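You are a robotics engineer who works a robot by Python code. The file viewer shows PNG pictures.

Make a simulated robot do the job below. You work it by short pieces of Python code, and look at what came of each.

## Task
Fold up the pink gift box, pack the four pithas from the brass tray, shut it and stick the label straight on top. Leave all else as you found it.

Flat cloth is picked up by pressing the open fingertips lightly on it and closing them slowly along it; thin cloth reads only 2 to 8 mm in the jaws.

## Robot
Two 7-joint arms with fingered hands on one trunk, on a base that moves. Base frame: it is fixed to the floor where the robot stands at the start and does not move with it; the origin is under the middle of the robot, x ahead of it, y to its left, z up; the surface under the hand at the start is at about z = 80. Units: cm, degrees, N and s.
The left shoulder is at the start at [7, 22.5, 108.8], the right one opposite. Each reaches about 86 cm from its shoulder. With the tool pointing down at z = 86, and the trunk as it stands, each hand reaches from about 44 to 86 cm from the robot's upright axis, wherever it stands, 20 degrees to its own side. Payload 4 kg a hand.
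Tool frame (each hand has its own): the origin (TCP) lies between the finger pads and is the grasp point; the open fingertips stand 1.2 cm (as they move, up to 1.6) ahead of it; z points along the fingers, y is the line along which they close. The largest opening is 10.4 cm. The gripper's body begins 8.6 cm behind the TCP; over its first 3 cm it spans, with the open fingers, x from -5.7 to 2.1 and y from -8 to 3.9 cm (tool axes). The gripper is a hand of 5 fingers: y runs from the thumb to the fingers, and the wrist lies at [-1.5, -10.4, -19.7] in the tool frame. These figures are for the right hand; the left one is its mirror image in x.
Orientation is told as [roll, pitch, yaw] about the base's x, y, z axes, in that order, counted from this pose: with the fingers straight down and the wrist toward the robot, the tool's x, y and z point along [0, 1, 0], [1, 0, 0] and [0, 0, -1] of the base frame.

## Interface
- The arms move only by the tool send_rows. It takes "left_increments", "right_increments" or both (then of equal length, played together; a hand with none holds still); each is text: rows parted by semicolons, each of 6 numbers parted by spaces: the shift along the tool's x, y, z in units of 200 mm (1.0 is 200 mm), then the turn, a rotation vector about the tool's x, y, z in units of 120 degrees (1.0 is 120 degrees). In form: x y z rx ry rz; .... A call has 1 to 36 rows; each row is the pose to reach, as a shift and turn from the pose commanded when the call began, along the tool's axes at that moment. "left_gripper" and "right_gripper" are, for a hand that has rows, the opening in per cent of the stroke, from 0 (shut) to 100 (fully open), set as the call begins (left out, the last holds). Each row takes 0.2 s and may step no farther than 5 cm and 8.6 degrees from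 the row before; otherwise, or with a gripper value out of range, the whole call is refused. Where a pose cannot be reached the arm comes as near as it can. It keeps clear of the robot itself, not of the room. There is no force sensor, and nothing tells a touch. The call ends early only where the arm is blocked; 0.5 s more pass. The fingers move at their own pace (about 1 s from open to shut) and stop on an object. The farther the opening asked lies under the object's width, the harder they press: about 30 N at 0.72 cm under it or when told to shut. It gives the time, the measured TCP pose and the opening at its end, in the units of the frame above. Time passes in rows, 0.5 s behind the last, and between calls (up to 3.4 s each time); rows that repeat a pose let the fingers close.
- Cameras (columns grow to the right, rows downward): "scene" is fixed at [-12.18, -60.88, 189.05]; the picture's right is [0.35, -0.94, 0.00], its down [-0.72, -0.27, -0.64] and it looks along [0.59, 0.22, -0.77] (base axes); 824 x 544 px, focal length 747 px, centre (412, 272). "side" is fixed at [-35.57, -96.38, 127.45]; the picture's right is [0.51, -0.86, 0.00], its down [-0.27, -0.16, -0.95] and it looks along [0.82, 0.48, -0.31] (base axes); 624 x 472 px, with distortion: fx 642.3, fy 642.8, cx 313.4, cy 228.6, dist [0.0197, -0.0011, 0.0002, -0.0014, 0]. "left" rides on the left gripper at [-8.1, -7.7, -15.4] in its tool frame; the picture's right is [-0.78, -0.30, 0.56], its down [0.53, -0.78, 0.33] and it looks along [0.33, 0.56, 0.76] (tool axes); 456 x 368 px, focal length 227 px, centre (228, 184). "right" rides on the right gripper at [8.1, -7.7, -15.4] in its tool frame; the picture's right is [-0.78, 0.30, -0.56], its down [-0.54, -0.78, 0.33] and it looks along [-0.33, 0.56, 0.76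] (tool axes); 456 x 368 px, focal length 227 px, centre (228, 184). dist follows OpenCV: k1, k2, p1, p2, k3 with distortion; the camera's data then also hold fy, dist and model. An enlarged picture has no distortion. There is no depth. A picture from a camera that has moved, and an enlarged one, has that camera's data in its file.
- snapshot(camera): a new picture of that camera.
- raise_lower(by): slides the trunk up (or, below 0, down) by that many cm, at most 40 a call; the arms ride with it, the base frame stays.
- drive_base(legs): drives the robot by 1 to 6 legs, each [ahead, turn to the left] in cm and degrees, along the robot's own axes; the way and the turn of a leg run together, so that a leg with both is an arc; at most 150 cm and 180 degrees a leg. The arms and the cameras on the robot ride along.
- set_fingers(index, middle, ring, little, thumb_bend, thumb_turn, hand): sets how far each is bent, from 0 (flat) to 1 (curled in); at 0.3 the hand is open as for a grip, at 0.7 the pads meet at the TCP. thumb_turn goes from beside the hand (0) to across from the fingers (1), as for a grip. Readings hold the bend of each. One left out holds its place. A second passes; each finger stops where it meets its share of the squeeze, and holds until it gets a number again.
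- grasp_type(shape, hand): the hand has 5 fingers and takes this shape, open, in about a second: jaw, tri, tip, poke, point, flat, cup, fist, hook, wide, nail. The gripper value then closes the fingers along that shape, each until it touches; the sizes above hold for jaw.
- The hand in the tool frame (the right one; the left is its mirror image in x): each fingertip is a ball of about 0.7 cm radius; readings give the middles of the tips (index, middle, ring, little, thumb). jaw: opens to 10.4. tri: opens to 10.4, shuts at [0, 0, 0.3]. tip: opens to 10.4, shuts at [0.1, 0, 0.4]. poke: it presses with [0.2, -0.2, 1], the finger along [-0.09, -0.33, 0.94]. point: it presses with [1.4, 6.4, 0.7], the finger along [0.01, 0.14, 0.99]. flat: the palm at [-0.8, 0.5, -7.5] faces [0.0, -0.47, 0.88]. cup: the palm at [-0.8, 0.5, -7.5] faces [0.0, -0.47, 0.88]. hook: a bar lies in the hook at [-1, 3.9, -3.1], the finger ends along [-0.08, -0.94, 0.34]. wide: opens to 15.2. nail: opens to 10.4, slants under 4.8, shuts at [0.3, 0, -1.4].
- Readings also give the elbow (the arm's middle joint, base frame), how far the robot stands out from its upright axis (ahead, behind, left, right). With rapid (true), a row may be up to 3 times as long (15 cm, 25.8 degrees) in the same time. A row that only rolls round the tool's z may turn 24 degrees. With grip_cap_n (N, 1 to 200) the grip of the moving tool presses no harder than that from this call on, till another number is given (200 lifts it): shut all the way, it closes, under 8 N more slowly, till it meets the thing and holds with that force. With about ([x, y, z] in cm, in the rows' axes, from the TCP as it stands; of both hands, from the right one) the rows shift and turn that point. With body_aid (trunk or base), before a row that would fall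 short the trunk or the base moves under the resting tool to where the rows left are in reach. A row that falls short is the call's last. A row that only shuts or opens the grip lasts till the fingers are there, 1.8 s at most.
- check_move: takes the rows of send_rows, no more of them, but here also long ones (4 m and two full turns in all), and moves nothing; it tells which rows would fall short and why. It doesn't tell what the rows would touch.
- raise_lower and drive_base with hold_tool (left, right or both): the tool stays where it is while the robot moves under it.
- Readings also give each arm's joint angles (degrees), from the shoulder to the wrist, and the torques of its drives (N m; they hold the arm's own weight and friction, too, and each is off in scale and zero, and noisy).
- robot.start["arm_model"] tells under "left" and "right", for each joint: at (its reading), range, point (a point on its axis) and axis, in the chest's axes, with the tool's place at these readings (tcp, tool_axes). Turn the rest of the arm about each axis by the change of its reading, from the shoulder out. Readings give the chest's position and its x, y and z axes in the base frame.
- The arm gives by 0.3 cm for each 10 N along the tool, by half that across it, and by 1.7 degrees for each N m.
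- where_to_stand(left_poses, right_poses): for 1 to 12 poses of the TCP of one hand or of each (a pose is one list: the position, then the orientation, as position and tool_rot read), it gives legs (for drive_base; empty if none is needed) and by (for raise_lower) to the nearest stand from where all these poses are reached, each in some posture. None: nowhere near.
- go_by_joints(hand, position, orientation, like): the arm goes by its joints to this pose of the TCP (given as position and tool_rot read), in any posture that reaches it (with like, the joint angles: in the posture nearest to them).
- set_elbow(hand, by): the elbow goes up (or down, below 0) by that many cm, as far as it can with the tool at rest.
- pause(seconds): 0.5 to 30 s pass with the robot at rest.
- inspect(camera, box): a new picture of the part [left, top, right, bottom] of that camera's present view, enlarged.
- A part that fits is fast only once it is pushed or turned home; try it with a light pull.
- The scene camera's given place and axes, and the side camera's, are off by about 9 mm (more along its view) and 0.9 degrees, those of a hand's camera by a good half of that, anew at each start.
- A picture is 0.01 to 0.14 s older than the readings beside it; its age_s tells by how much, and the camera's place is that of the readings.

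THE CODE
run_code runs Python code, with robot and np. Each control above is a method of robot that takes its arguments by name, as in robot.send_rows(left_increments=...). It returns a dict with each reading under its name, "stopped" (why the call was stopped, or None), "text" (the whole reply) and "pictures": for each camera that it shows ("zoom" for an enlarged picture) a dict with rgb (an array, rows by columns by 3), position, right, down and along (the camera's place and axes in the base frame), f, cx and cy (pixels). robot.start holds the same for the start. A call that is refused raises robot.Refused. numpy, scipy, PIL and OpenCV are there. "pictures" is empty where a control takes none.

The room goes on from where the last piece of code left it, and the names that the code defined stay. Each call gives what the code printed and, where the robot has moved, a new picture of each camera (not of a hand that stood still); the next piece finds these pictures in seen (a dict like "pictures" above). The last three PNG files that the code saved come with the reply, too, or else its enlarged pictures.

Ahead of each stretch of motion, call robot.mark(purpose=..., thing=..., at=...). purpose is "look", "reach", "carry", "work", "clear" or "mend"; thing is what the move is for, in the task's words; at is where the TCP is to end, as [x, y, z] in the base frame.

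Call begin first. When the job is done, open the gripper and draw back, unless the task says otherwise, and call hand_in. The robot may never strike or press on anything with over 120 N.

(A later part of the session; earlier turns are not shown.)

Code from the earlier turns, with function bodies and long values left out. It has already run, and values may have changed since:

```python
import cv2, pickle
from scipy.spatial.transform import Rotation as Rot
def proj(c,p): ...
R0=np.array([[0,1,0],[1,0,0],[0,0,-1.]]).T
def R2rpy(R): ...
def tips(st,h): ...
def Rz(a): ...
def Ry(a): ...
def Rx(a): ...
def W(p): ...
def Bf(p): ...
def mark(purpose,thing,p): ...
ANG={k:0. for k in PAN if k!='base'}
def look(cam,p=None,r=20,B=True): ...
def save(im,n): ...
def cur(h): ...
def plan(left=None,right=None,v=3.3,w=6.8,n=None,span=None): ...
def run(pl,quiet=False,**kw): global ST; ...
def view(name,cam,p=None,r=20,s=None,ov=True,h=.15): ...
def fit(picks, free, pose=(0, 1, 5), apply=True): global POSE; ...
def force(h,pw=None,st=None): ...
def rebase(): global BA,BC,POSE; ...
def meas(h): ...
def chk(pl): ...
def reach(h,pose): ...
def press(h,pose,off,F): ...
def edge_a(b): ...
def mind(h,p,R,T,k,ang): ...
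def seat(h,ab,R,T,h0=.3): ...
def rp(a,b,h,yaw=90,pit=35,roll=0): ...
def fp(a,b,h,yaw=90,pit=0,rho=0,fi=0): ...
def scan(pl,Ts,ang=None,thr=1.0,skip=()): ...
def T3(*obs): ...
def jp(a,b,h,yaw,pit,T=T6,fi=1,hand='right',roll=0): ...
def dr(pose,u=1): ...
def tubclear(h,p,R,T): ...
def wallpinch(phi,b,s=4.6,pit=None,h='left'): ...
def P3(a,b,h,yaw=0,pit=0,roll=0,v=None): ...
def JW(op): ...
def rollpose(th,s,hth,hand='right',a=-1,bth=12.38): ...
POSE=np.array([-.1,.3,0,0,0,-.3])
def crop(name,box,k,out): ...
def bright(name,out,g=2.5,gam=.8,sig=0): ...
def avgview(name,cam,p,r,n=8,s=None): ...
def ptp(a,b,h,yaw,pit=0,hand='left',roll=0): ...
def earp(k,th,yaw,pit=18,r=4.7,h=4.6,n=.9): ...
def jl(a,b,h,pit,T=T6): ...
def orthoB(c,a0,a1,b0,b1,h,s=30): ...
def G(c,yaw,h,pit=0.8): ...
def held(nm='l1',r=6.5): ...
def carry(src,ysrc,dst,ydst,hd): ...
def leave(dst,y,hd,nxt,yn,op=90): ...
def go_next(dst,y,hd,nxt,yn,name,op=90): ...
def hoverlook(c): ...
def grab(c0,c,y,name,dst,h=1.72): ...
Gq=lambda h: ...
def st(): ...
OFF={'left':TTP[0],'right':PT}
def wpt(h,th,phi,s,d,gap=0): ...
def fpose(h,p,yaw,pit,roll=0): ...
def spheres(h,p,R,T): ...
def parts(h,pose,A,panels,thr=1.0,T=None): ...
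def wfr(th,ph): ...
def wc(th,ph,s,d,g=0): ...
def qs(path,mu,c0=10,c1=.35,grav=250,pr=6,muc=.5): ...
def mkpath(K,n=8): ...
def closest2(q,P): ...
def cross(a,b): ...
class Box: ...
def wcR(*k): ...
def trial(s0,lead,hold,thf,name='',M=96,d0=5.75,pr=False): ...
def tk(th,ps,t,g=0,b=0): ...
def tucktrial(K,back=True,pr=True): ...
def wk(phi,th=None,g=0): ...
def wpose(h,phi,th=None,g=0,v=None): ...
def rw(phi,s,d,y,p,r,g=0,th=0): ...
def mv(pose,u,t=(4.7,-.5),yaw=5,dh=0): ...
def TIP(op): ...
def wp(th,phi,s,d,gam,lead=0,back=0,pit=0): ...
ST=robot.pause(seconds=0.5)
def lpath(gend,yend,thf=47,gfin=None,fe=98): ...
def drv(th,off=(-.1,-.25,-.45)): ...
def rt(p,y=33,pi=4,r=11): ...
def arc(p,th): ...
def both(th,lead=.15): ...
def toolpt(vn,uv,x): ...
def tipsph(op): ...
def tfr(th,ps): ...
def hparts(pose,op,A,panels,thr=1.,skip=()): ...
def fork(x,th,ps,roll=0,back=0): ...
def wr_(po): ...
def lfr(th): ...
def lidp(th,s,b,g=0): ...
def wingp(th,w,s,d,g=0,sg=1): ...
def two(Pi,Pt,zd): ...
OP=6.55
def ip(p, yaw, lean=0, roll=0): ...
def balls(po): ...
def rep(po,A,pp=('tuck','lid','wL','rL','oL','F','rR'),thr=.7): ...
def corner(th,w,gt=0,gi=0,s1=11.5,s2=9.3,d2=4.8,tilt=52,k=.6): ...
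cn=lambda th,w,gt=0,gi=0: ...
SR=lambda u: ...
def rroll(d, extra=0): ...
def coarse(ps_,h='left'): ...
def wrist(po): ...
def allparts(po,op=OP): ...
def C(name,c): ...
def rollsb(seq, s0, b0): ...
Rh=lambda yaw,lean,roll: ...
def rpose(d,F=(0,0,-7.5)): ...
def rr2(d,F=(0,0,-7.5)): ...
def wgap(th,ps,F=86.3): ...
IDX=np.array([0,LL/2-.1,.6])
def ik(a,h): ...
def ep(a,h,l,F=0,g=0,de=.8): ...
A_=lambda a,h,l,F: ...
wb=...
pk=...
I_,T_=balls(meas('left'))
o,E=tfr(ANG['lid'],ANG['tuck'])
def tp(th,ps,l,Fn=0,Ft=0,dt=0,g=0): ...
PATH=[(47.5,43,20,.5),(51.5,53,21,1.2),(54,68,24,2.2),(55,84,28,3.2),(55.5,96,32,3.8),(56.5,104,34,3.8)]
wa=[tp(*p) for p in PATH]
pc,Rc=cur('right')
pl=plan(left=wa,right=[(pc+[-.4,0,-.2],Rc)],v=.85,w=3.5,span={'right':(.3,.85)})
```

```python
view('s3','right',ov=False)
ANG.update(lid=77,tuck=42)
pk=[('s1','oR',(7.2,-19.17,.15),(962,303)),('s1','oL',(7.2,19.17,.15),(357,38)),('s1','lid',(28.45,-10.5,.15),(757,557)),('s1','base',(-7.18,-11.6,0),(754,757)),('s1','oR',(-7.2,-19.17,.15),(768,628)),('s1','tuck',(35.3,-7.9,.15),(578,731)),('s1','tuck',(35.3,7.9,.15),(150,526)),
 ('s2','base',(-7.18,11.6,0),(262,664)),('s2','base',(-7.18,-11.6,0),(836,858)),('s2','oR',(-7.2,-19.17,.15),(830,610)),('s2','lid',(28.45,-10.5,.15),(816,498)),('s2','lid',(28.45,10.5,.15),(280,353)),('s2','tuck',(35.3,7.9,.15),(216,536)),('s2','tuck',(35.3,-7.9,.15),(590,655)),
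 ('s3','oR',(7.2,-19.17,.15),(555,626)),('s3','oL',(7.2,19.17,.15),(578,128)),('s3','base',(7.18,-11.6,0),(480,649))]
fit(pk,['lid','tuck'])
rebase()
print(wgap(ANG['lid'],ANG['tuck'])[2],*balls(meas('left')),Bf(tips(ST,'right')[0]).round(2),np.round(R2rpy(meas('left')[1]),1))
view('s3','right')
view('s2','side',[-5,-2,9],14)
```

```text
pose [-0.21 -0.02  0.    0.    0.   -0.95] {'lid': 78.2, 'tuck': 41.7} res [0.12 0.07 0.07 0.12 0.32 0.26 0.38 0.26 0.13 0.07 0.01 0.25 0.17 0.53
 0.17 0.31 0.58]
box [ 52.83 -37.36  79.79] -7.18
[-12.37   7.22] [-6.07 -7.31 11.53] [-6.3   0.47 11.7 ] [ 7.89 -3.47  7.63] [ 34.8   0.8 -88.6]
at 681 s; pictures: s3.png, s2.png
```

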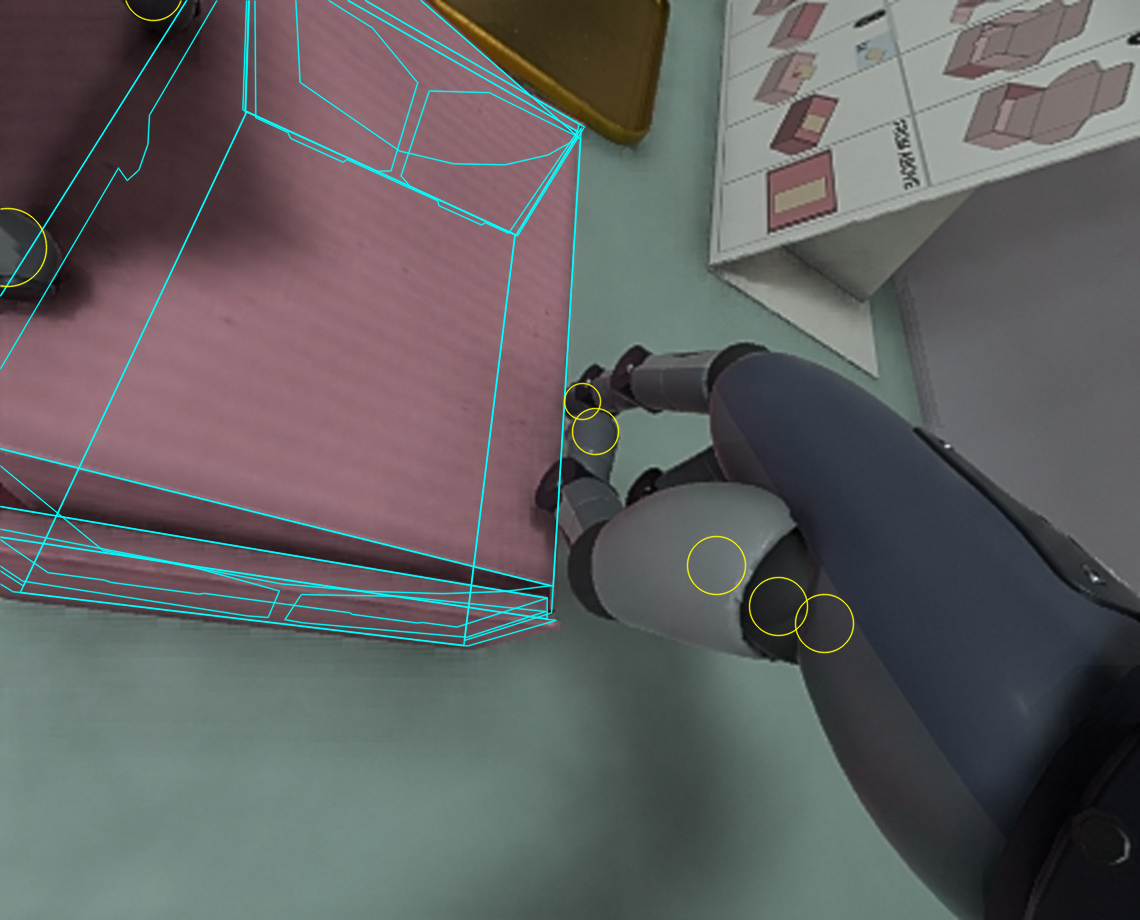

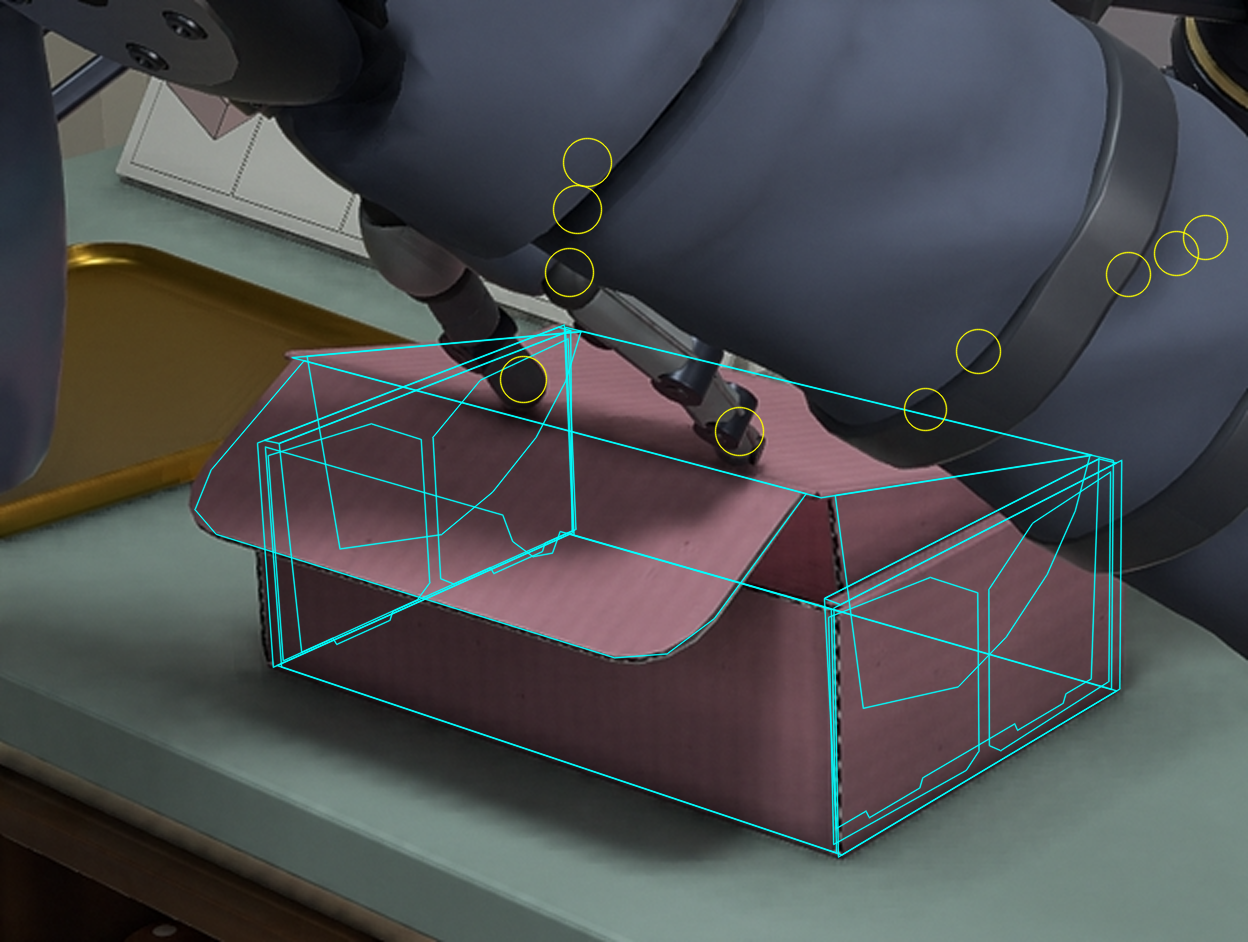

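```python
IO=np.array([0,5.88,.25])
def ip2(p,yaw,lean=0,roll=0):
    R=Rx(-roll)@Ry(-lean)@Rz(yaw)@R0;return (np.array(p,float)-R@IO,R)
def ep2(a,h,yaw,l,F=(0,0,0),g=0,de=.8,b=0,roll=0):
    R=Rx(-roll)@Ry(-l)@Rz(yaw)@R0;u=-R@np.array([0,.1,1.]);u/=np.linalg.norm(u);n=np.array([u[2],0,-u[0]]);n/=np.linalg.norm(n)
    return press('left',ip2(np.array([a,b,h])-de*u*[1,0,1]-(.77+g)*n,yaw,l,roll),IO,F)
def lk(po): u=-po[1]@np.array([0,.1,1.]);return round(float(np.degrees(np.arctan2(-u[0],u[2]))),1)
for yaw,l in [(-60,5),(-55,3),(-50,0),(-50,5),(-45,0),(-45,5),(-40,0)]:
    out=[]
    for a,h in [(-6.3,9.3),(-6.3,8.4)]:
        th,ps=ik(a,h);po=ep2(a,h,yaw,l);out.append({k:v for k,v in hparts(po,10.4,{'lid':th,'tuck':ps},['tuck','lid'],1.2).items() if 'index_tip' not in k})
    po=ep2(-6.3,8.4,yaw,l);o2=hparts(po,10.4,{'lid':69,'tuck':ik(-6.4,6.2)[1]},['tuck','lid'],1.2)
    print(yaw,l,'link',lk(po),'reach',reach('left',po),wrist(po),out[0],o2)
for yaw in (-85,-75,-65): po=ep2(-12.4,7.2,yaw,6);print(yaw,reach('left',po),wrist(po),lk(po),hparts(po,10.4,{},['tuck','lid'],1.2))
```

```text
-60 5 link 7.9 reach 27.3 [-16.  15.  27.] {'tuck:index': 0.28, 'tuck:palm': 0.2, 'tuck:ring': 0.52, 'tuck:little': -0.19, 'lid:palm': 0.34, 'lid:little': 0.45} {'tuck:index': 0.31, 'tuck:index_tip': -0.17, 'tuck:ring': 0.03, 'tuck:little': -0.9, 'lid:ring': 0.2, 'lid:little': -0.75}
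-55 3 link 6.3 reach 26.9 [-16.  14.  27.] {'tuck:index': 0.27, 'tuck:palm': 0.36, 'tuck:ring': 0.82, 'tuck:little': 0.16, 'lid:palm': 0.48, 'lid:little': 0.71} {'tuck:index': 0.28, 'tuck:index_tip': -0.14, 'tuck:ring': 0.29, 'tuck:little': -0.6, 'lid:ring': 0.45, 'lid:little': -0.47}
-50 0 link 3.7 reach 26.7 [-16.  13.  28.] {'tuck:index': 0.24, 'tuck:palm': 0.44, 'tuck:ring': 1.09, 'tuck:little': 0.47, 'lid:palm': 0.55, 'lid:little': 0.8} {'tuck:index': 0.24, 'tuck:index_tip': -0.1, 'tuck:ring': 0.48, 'tuck:little': -0.36, 'lid:ring': 0.61, 'lid:little': -0.22}
-50 5 link 8.7 reach 25.7 [-18.  13.  27.] {'tuck:index': 0.27, 'tuck:palm': 1.03, 'tuck:little': 0.76, 'lid:palm': 1.14} {'tuck:index': 0.3, 'tuck:index_tip': -0.19, 'tuck:ring': 0.82, 'tuck:little': 0.02, 'lid:ring': 0.98, 'lid:little': 0.15}
-45 0 link 4.0 reach 26.1 [-17.  13.  27.] {'tuck:index': 0.23, 'tuck:palm': 0.9, 'tuck:little': 0.97, 'lid:palm': 1.0} {'tuck:index': 0.23, 'tuck:index_tip': -0.11, 'tuck:ring': 0.82, 'tuck:little': 0.14, 'lid:ring': 0.96, 'lid:little': 0.27}
-45 5 link 9.0 reach 25.2 [-19.  13.  26.] {'tuck:index': 0.27} {'tuck:index': 0.29, 'tuck:index_tip': -0.2, 'tuck:ring': 1.19, 'tuck:little': 0.53, 'lid:little': 0.64}
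-40 0 link 4.4 reach 25.5 [-19.  12.  27.] {'tuck:index': 0.22} {'tuck:index': 0.23, 'tuck:index_tip': -0.11, 'tuck:ring': 1.17, 'tuck:little': 0.66, 'lid:little': 0.77}
-85 27.6 [-15.  16.  26.] 6.5 {'tuck:index': 0.38, 'tuck:index_tip': 0.47, 'tuck:ring': 1.01, 'tuck:little': 1.13}
-75 25.4 [-18.  16.  26.] 7.5 {'tuck:index': 0.38, 'tuck:index_tip': 0.46}
-65 23.5 [-21.  15.  26.] 8.4 {'tuck:index': 0.37, 'tuck:index_tip': 0.46}
at 681 s; pictures: none, as the robot has not moved
```

```python
BK=np.array([7.3,-.4,8.62]);RY=(78,-3,5)
wr=[rt([8.15,-3.1,9.0],72,-1,5),rt(BK+[.15,-.6,.75],77,-3,5),rt(BK+[0,0,.2],*RY),press('right',rt(BK-[0,0,.08],*RY),OFF['right'],[0,0,-6])]
for th,s in [(53,0),(53,10),(70,10.5),(89,11)]:
    po=rt(lidp(th,s,-.4),*RY);print(th,s,reach('right',po),parts('right',po,{'lid':th,'tuck':100},['lid','tuck'],1.5,ST['right_fingertips']))
I_=Bf(tips(ST,'left')[0]);p0,Rl=cur('left')
wa=[(p0+[-1.3,.3,1.1],Rh(-88,30,-.6)),ip2([-10.5,-4.5,12],-86,18),ip2([-13.3,-1.3,9.3],-83,9),ep2(-12.37,7.22,-82,6,g=.55,de=.75),ep2(-12.37,7.22,-82,6,g=.1,de=.75)]
pl=plan(left=wa,right=wr,v=1.6,w=4.5,span={'right':(0,.85)})
for po in pl['left']: print((po[0]+po[1]@IO).round(2),reach('left',po),hparts(po,10.4,{'lid':77},['tuck','lid'],.8))
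print(np.degrees(Rot.from_matrix(wa[-1][1].T@Rl).magnitude()))
EDG=[(-12.25,7.25,-81,6,.5),(-11.5,7.9,-77,6,1.5),(-10.2,8.8,-69,5,2.7),(-8.6,9.15,-58,4,3.5),(-7.4,9.0,-50,3,3.6),(-6.45,8.8,-45,2,3.5)]
coarse(pl['left'][2::3]+[ep2(a,h,y,l,[F,0,0],de=.75) for a,h,y,l,F in EDG])
chk(pl)
```

```text
53 0 48.6 {'lid:index': 1.09, 'lid:index_tip': -0.02, 'lid:thumb': 1.26}
53 10 40.0 {'lid:index': 1.08, 'lid:index_tip': -0.03, 'lid:thumb': 1.25}
70 10.5 38.2 {'lid:index': 1.22, 'lid:index_tip': -0.05}
89 11 37.5 {'lid:index': 1.23, 'lid:index_tip': -0.07}
[-6.84 -9.27 12.52] 28.4 {'tuck:index_tip': 0.72, 'lid:index_tip': 0.74}
[-7.83 -8.86 12.99] 27.9 {}
[-8.64 -7.85 12.84] 27.3 {}
[-9.38 -6.46 12.56] 26.8 {}
[-10.12  -5.07  12.19] 26.3 {}
[-10.93  -3.98  11.76] 25.9 {}
[-11.9   -3.    11.11] 25.4 {}
[-12.79  -2.1   10.28] 25.0 {}
[-13.29  -1.32   9.33] 25.2 {}
[-13.5   -0.56   7.78] 25.7 {'tuck:index_tip': 0.34}
[-13.6   -0.03   6.4 ] 26.4 {'tuck:index': 0.77}
[-13.15   0.     6.38] 26.8 {'tuck:index': 0.32, 'tuck:index_tip': 0.79}
29.34007193691428
every row is in reach
left 
12 rows: ok
at 681 s; pictures: scene, side
```

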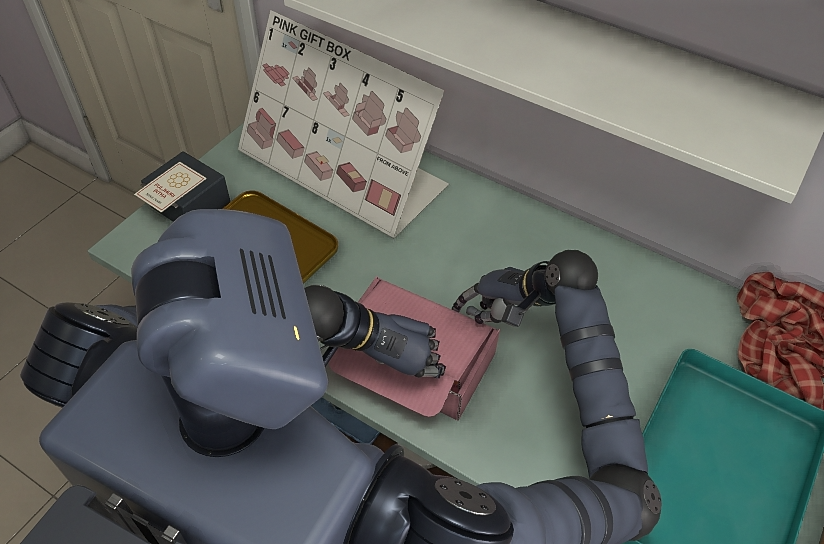

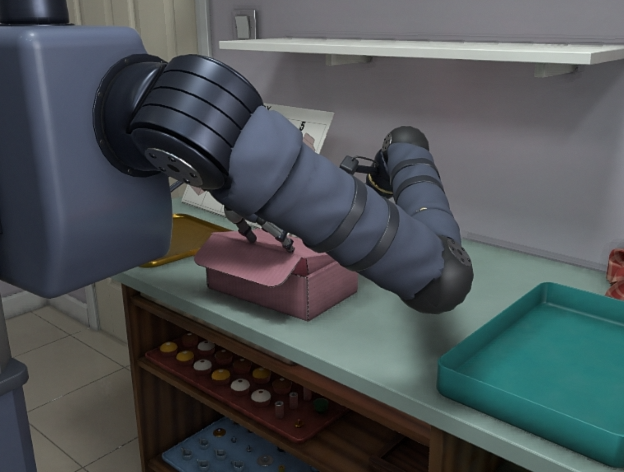

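```python
wa[2]=ip2([-13.5,-1.3,9.2],-84,8)
pl=plan(left=wa,right=wr,v=1.6,w=4.5,span={'right':(0,.85)})
if chk(pl):
    mark('mend','tuck flap of the gift box lid',wa[-1][0])
    run(pl,left_gripper=100)
    print(force('right'),force('left'))
    view('s1','scene',[-3,0,8],15)
    view('s2','side',[-8,0,8],12)
    view('s3','left',[-12,0,7],8)
```

```text
12 rows: ok
t 684.1 stopped None
left B [-13.99   5.68   6.65] rpy [  5.9  -1.  -82.3] err [-0.01 -0.14  0.12] [-0.2  0.  -0.3] open 9.07 tip [0.32, 0.93, 0.95, 0.96, 0.34, 0.97]
   tips [[-13.18, -0.02, 6.6], [-13.63, 6.17, 11.39], [-12.21, 6.71, 12.36], [-11.17, 6.9, 13.23], [-14.84, 11.62, 6.45]]
   q [17.1, 35.1, -38.5, 137.9, -126.6, 82.7, 159.2] tau [7.23, 1.56, 2.85, 4.42, 0.01, -0.75, 0.0]
right B [ 7.36 -6.87  8.64] rpy [ 4.7  3.4 77.7] err [-0.04  0.29  0.32] [ 0.6 -0.1 -0.3] open 0.03 point [0.28, 1.0, 1.0, 1.0, 0.98, 0.87]
   tips [[7.44, -0.34, 8.52], [8.64, -7.48, 14.35], [10.14, -8.17, 14.8], [11.36, -8.35, 15.06], [6.52, -3.34, 11.33]]
   q [49.2, 25.4, -43.4, 89.9, 72.7, -84.7, -30.1] tau [12.63, 3.09, 3.44, 1.71, 0.12, 0.02, -0.18]
(array([-0.8, -1.3, -4.3]), array([ 0.14,  0.57,  0.06, -0.56,  0.1 ,  0.01, -0.08])) (array([-0.1,  0.7,  1.1]), array([ 0.18, -1.96, -0.45,  0.55, -0.11,  0.06,  0.02]))
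at 690 s; pictures: scene, right, left, side, s1.png, s2.png, s3.png
```

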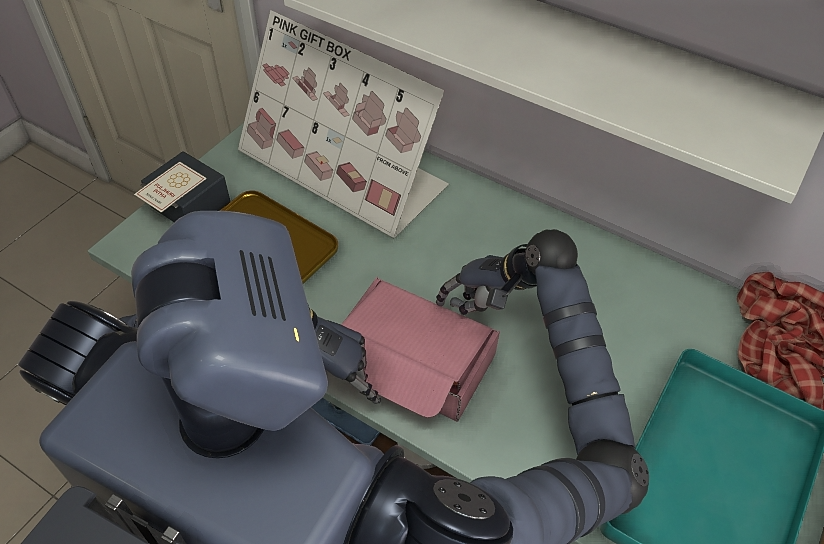

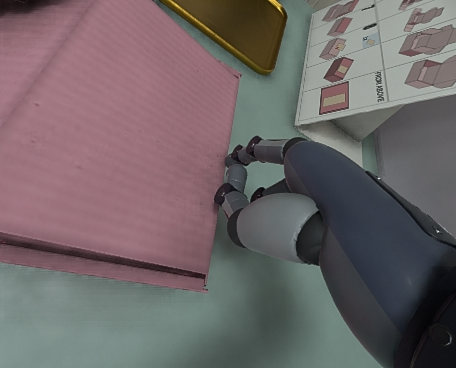

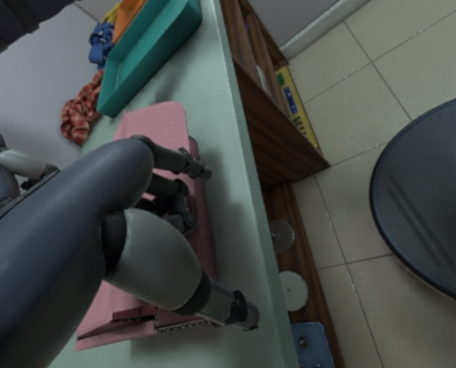

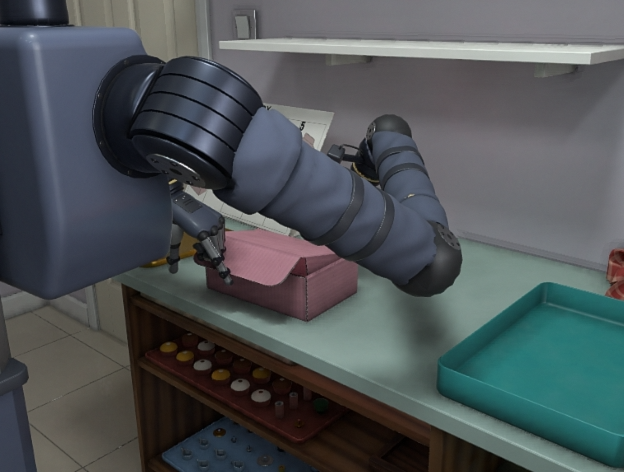

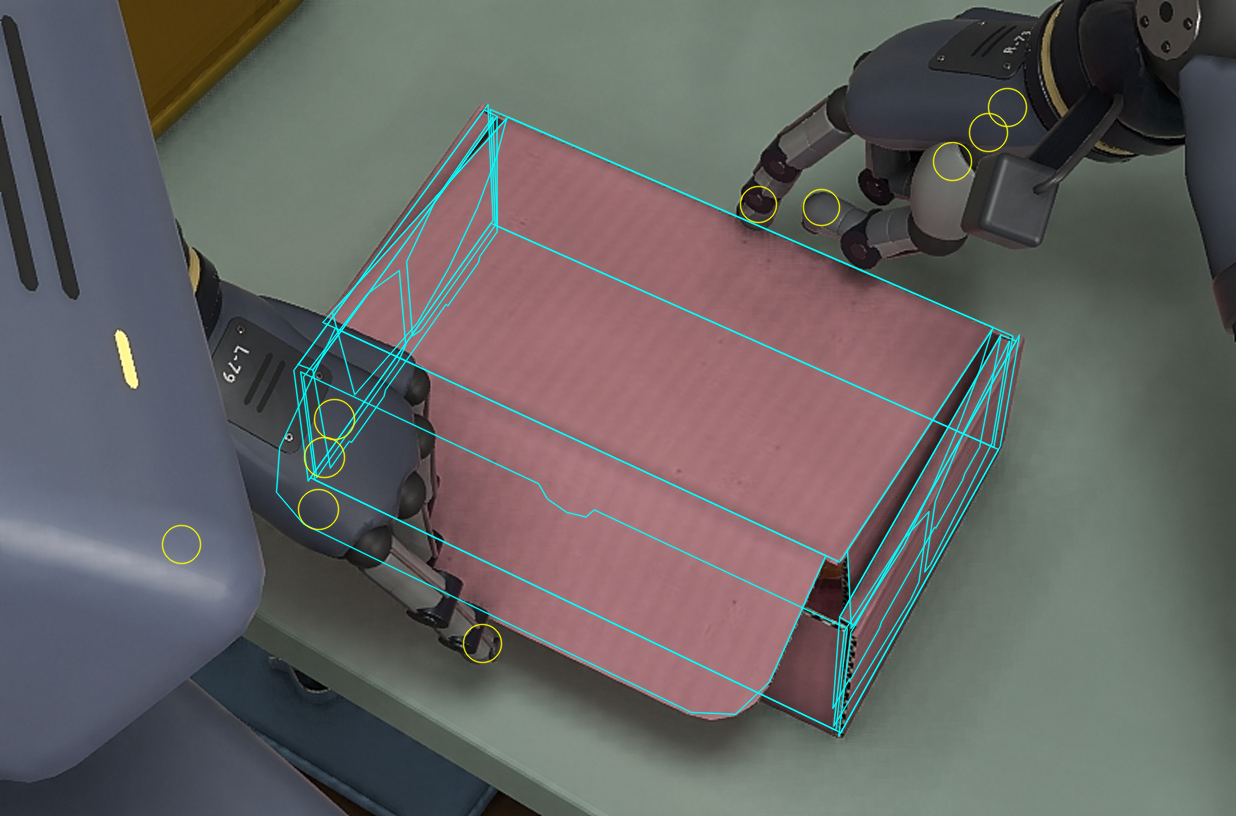

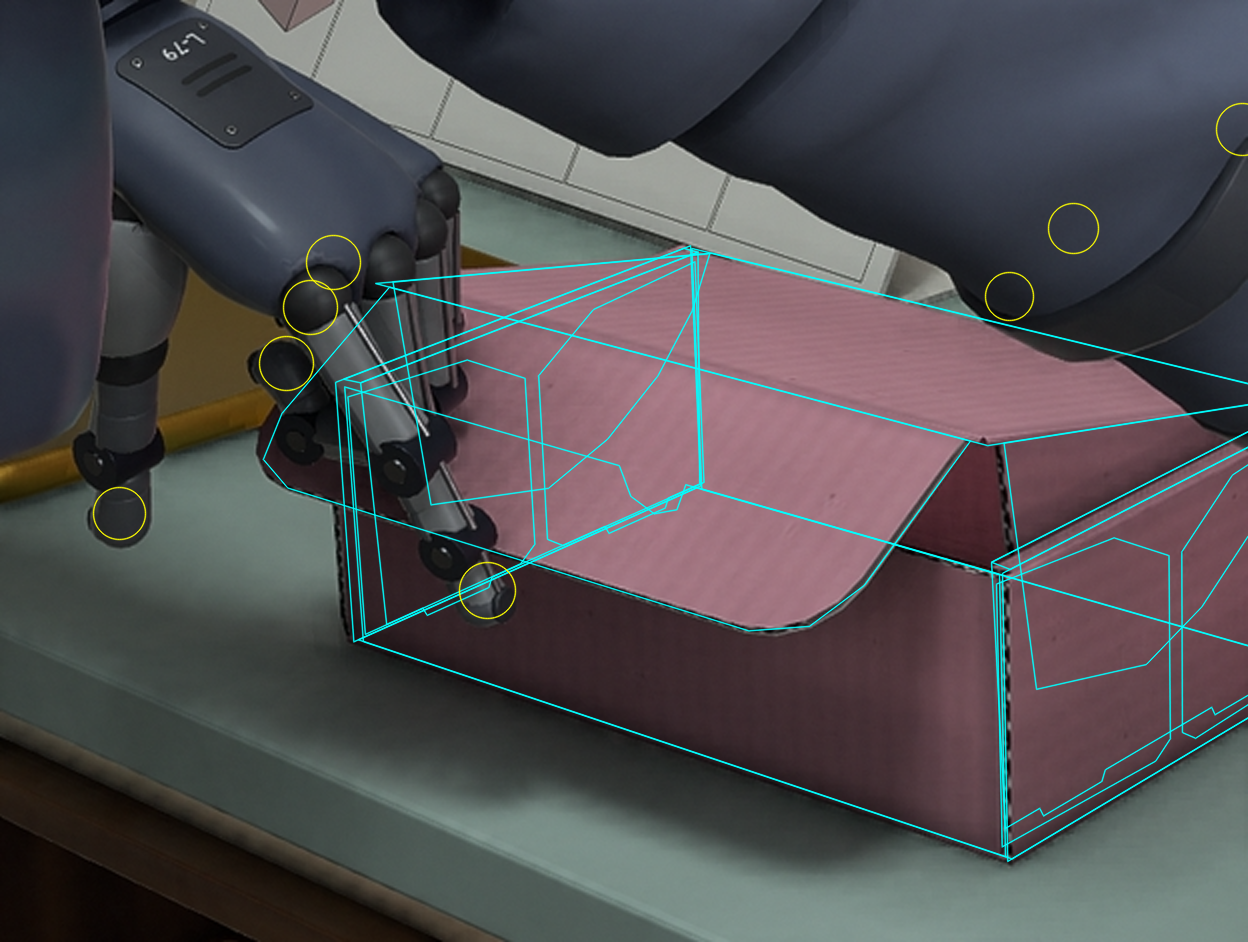

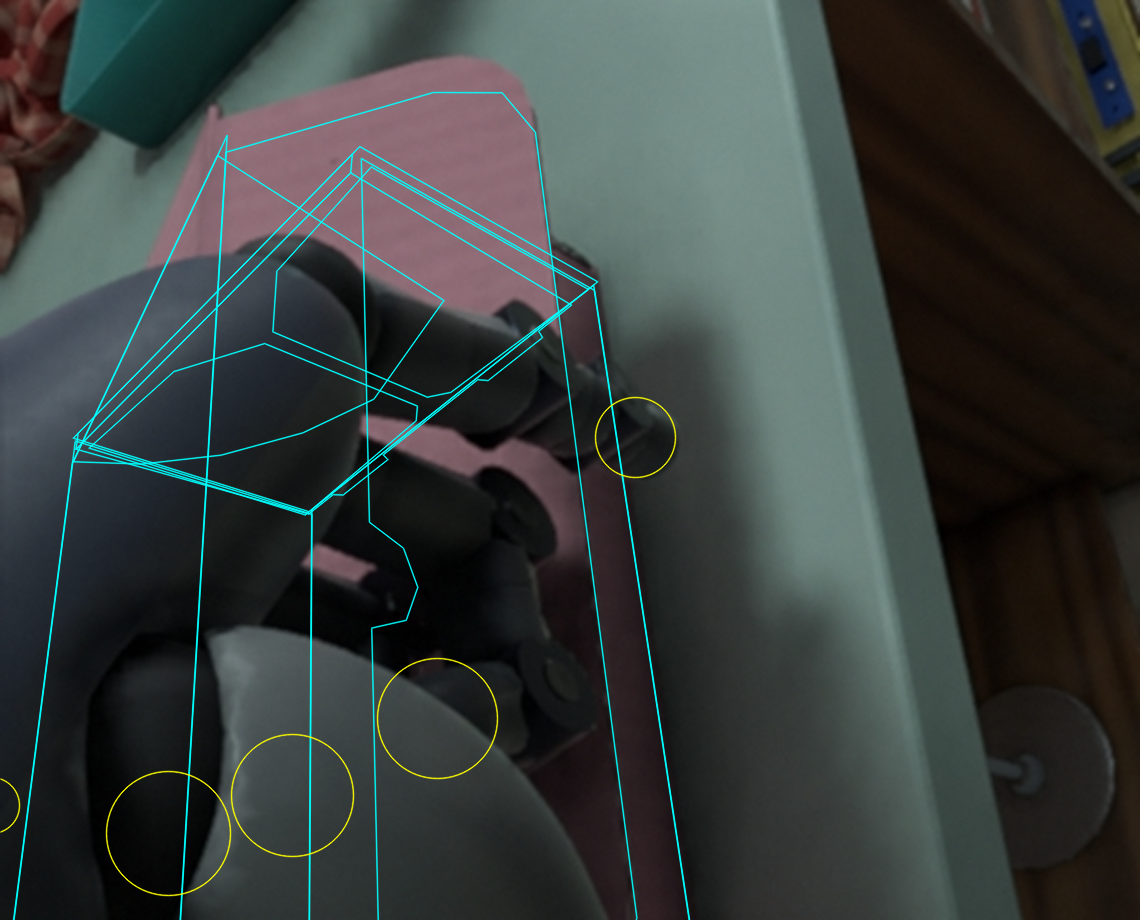

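```python
def draw(cam,p,r,nm,s):
    c_=look(cam,p,r);im=cv2.resize(c_['rgb'],None,fx=s,fy=s,interpolation=cv2.INTER_CUBIC)
    im=np.clip(im.astype(float)*1.6,0,255).astype(np.uint8)
    pm_,Rm_=meas('left');N,Pn,rad=tipsph(10.2);Pn=Pn@Rm_.T+pm_
    for n,q,r_ in zip(N,Pn,rad):
        if n.startswith('index'):
            u=proj(c_,W(q))*s;d=(W(q)-c_['position'])@c_['along'];cv2.circle(im,(int(u[0]),int(u[1])),int(r_*c_['f']/d*s),(255,255,0),1)
    save(im,nm)
draw('side',[-13,1,9],5,'s2',1.6);draw('scene',[-13,1,9],5,'s1',1.3)
print(np.round(ST['left_fingertips'],2))
```

```text
[[ 0.03  5.76  0.16]
 [ 0.91 -0.35 -4.67]
 [ 2.48 -0.68 -5.49]
 [ 3.62 -0.71 -6.25]
 [-0.06 -6.    0.09]]
at 694 s; pictures: s2.png, s1.png
```

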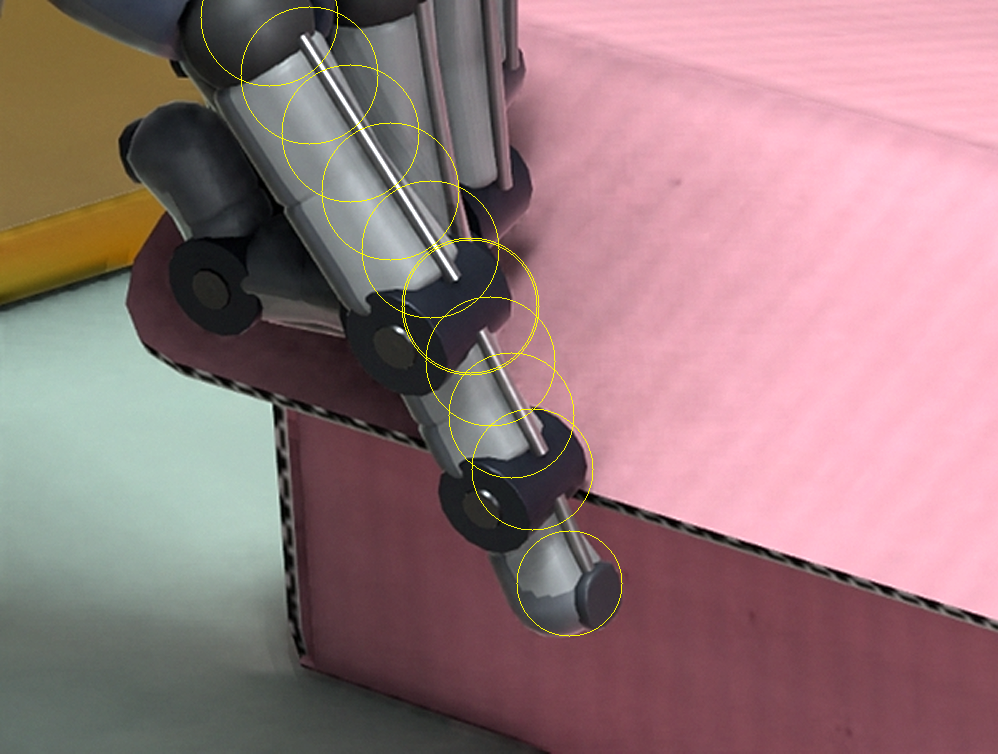

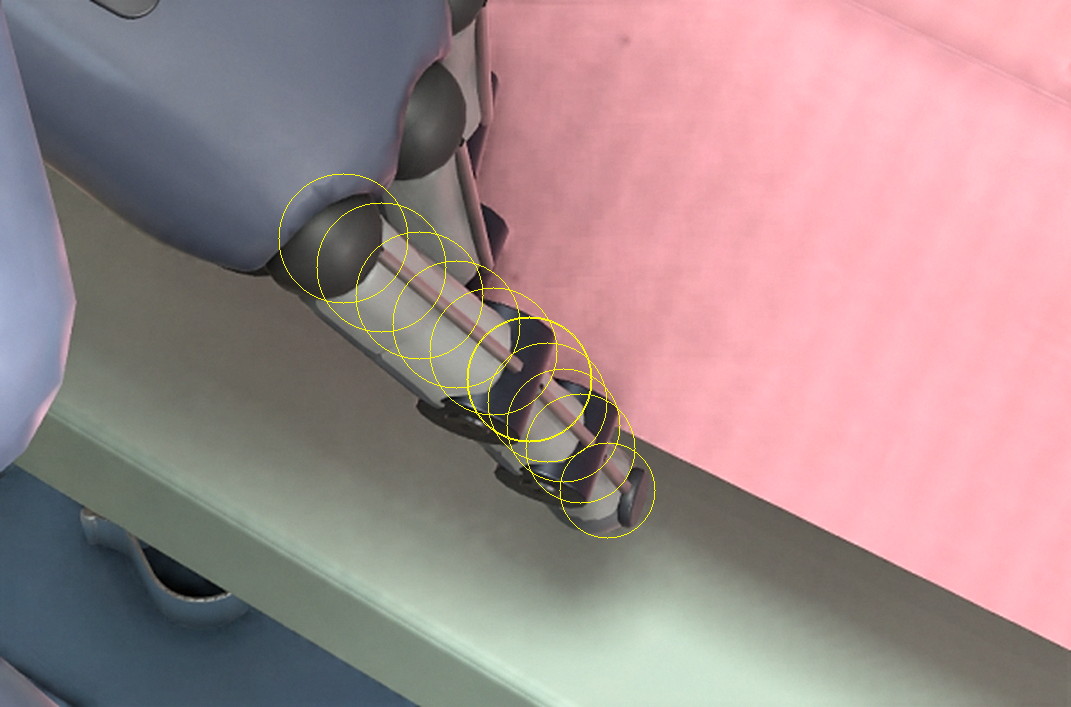

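```python
EDG=[(-12.25,7.2,-81,6,.5),(-11.5,7.9,-77,6,1.5),(-10.2,8.85,-69,5,2.7),(-8.7,9.3,-58,4,3.5)]
wa=[ep2(a,h,y,l,[F,0,0],de=.9,b=.1) for a,h,y,l,F in EDG]
pc,Rc=cur('right')
pl=plan(left=wa,right=[(pc+[-.15,0,-.15],Rc)],v=.6,w=3.2,span={'right':(.25,.8)})
for po in pl['left']: print((po[0]+po[1]@IO).round(2),reach('left',po))
if chk(pl):
    mark('work','tuck flap of the gift box lid',wa[-1][0])
    run(pl)
    print(force('right'),force('left'))
    ANG['lid'],ANG['tuck']=ik(-8.7,9.3)
    view('s1','scene',[-3,0,8],15)
    view('s2','side',[-6,-2,9],13)
```

```text
[-12.78   0.11   6.23] 26.8
[-12.15   0.12   6.77] 26.4
[-11.57   0.12   7.24] 26.0
[-11.03   0.13   7.64] 25.7
[-10.52   0.14   7.92] 25.5
[-10.05   0.15   8.12] 25.2
[-9.6   0.16  8.28] 25.0
[-9.19  0.17  8.38] 24.8
[-8.97  0.17  8.4 ] 24.7
9 rows: ok
t 698.9 stopped None
left B [-12.18   5.08   8.56] rpy [  4.   -2.9 -57.8] err [-0.03 -0.05  0.17] [-0.3 -0.2 -0.3] open 9.02 tip [0.38, 0.93, 0.95, 0.96, 0.34, 0.98]
   tips [[-9.59, 1.13, 8.31], [-12.0, 5.88, 13.26], [-10.93, 7.01, 14.17], [-10.05, 7.64, 15.01], [-15.42, 10.12, 8.17]]
   q [8.4, 19.8, -30.5, 142.3, -148.1, 95.1, 172.6] tau [6.69, 0.07, 2.36, 4.07, -0.74, -0.84, 0.02]
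right B [ 7.22 -7.09  8.68] rpy [ 4.6  3.3 77.5] err [-0.03  0.07  0.51] [ 0.7 -0.2 -0.5] open 0.03 point [0.28, 1.0, 1.0, 1.0, 0.98, 0.87]
   tips [[7.23, -0.67, 8.37], [8.48, -7.71, 14.39], [9.98, -8.4, 14.85], [11.2, -8.59, 15.1], [6.38, -3.56, 11.38]]
   q [48.9, 25.6, -43.4, 90.0, 72.5, -84.4, -30.0] tau [11.75, 2.79, 2.7, 2.0, 0.53, -0.34, -0.33]
(array([-3. , -1.2, -5. ]), array([ 0.24,  0.52,  0.  , -0.46,  0.19,  0.  , -0.3 ])) (array([1.9, 1.9, 1. ]), array([ 0.09, -1.61, -0.45,  0.19, -0.14,  0.06,  0.14]))
at 702 s; pictures: scene, left, side, s1.png, s2.png
```

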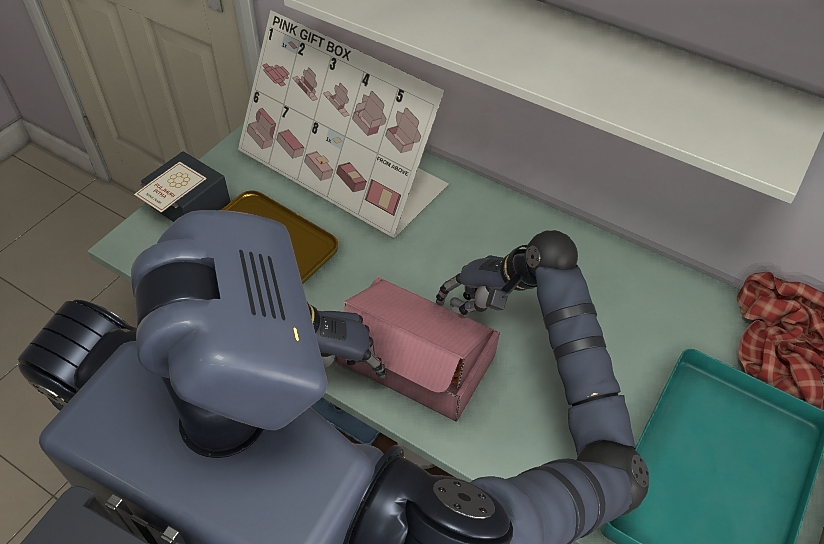

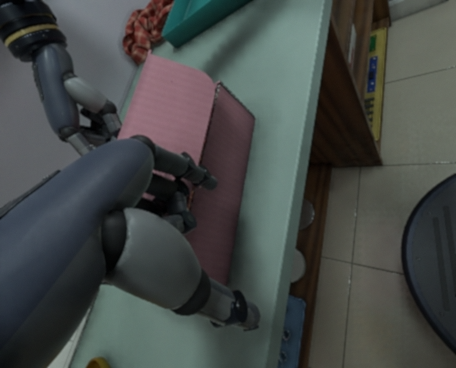

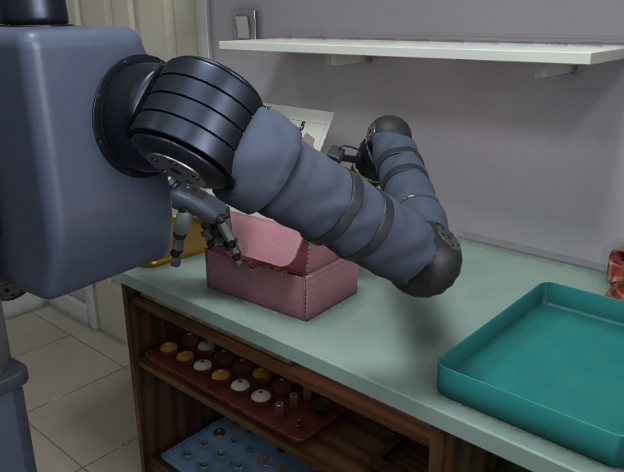

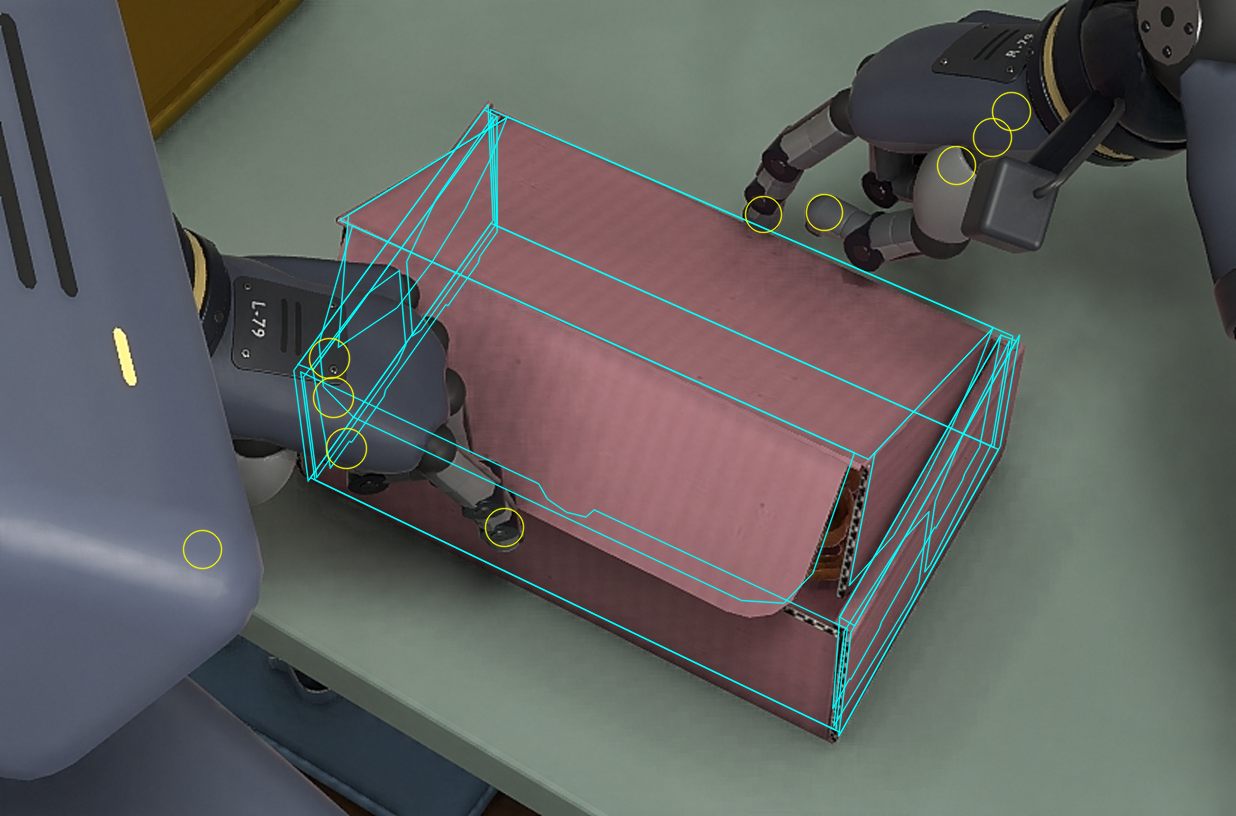

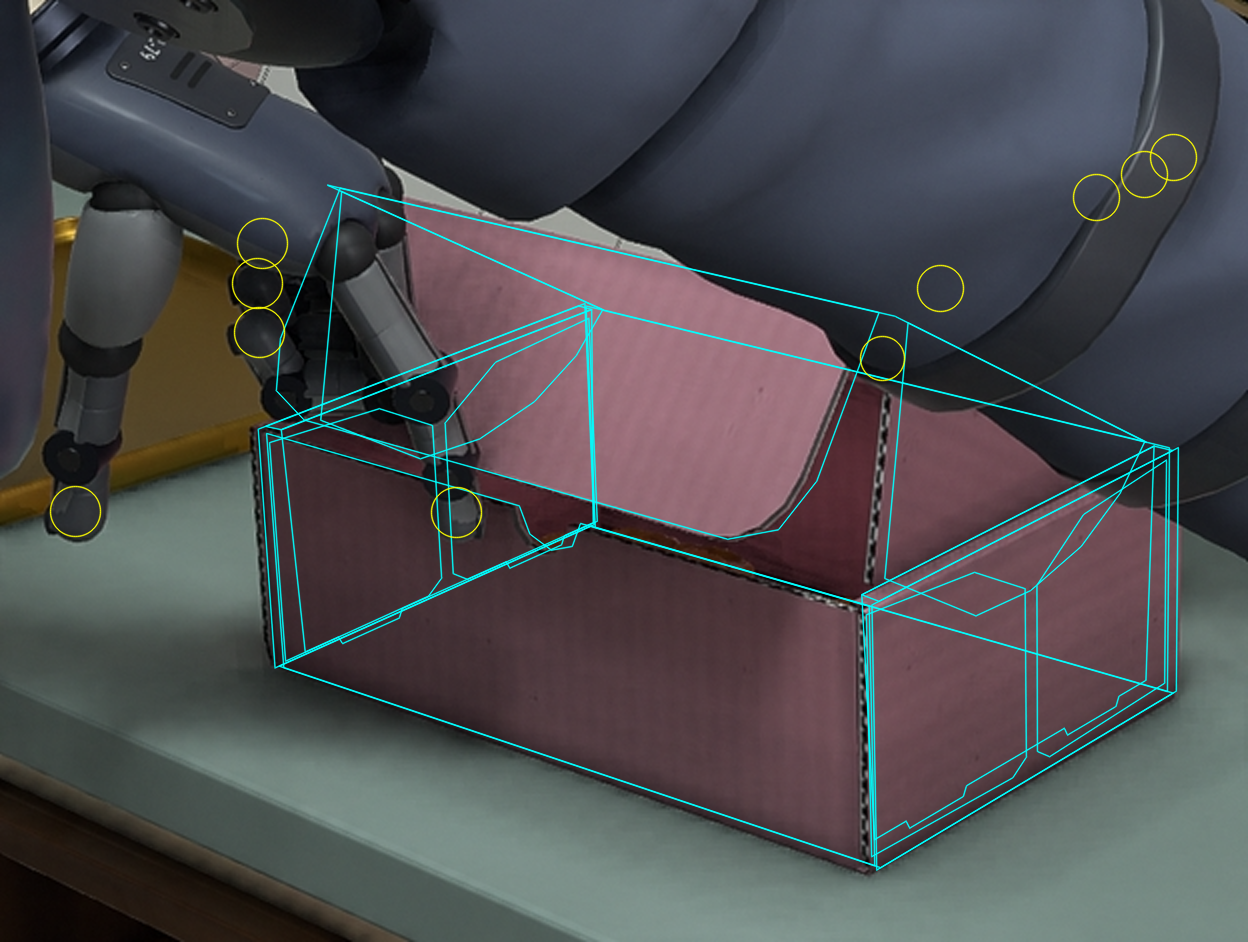

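```python
view('s3','left',ov=False);view('s4','right',ov=False)
pk=[('s1','oR',(7.2,-19.17,.15),(1021,346)),('s1','oL',(7.2,19.17,.15),(491,104)),('s1','lid',(28.45,-10.5,.15),(865,468)),('s1','lid',(28.45,10.5,.15),(340,219)),('s1','base',(-7.18,-11.6,0),(834,742)),('s1','oR',(-7.2,-19.17,.15),(845,635)),('s1','tuck',(35.3,-7.9,.15),(724,612)),('s1','wR',(25.43,-17,.15),(841,597)),
 ('s2','base',(-7.18,11.6,0),(272,664)),('s2','base',(-7.18,-11.6,0),(870,875)),('s2','oR',(-7.2,-19.17,.15),(864,608)),('s2','oL',(-7.2,19.17,.15),(254,427)),('s2','tuck',(35.3,-7.9,.15),(712,531))]
fit(pk,['lid','tuck'])
rebase()
TL=np.array(ST['left_fingertips']);print(TL.round(2),wgap(ANG['lid'],ANG['tuck'])[2],Bf(tips(ST,'left')[0]).round(2),Bf(tips(ST,'right')[0]).round(2),np.round(R2rpy(meas('left')[1]),1))
print('now',parts('left',meas('left'),{},['tuck','lid'],1.5,TL))
IO=TL[0].copy()
for yaw,l in [(-58,8),(-60,14),(-65,14),(-65,18),(-70,18),(-70,22),(-75,24)]:
    po=ep2(-6.3,9.2,yaw,l,de=1.);th,ps=ik(-6.3,9.2);f=lambda d:{k:v for k,v in d.items() if 'index' not in k}
    print(yaw,l,reach('left',po),f(parts('left',po,{'lid':th,'tuck':ps},['tuck','lid'],1.,TL)),f(parts('left',po,{'lid':65,'tuck':107},['tuck','lid'],1.,TL)))
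```

```text
pose [-0.1  -0.01  0.    0.    0.   -0.98] {'lid': 59.3, 'tuck': 79.8} res [0.15 0.05 0.11 0.04 0.08 0.1  0.12 0.22 0.17 0.1  0.07 0.12 0.25]
box [ 52.73 -37.35  79.79] -8.16
[[ 0.06  4.7   0.5 ]
 [ 0.91 -0.35 -4.67]
 [ 2.48 -0.68 -5.49]
 [ 3.62 -0.71 -6.25]
 [-0.06 -6.    0.09]] [-9.28  9.68] [-9.5   0.98  8.31] [ 7.34 -0.54  8.37] [  4.   -2.9 -56.8]
now {'tuck:index': -0.4, 'tuck:index_tip': 0.67}
-58 8 26.8 {'tuck:palm': 0.21, 'tuck:little': 0.46, 'lid:palm': 0.35, 'lid:little': 0.6} {'tuck:little': 0.94}
-60 14 26.0 {'tuck:palm': 0.79, 'lid:palm': 0.93} {}
-65 14 26.8 {'tuck:palm': 0.55, 'tuck:little': 0.8, 'lid:palm': 0.69, 'lid:little': 0.94} {}
-65 18 26.1 {} {}
-70 18 26.8 {'tuck:palm': 0.8, 'lid:palm': 0.95} {}
-70 22 26.2 {} {}
-75 24 26.6 {} {}
at 706 s; pictures: s3.png, s4.png
```

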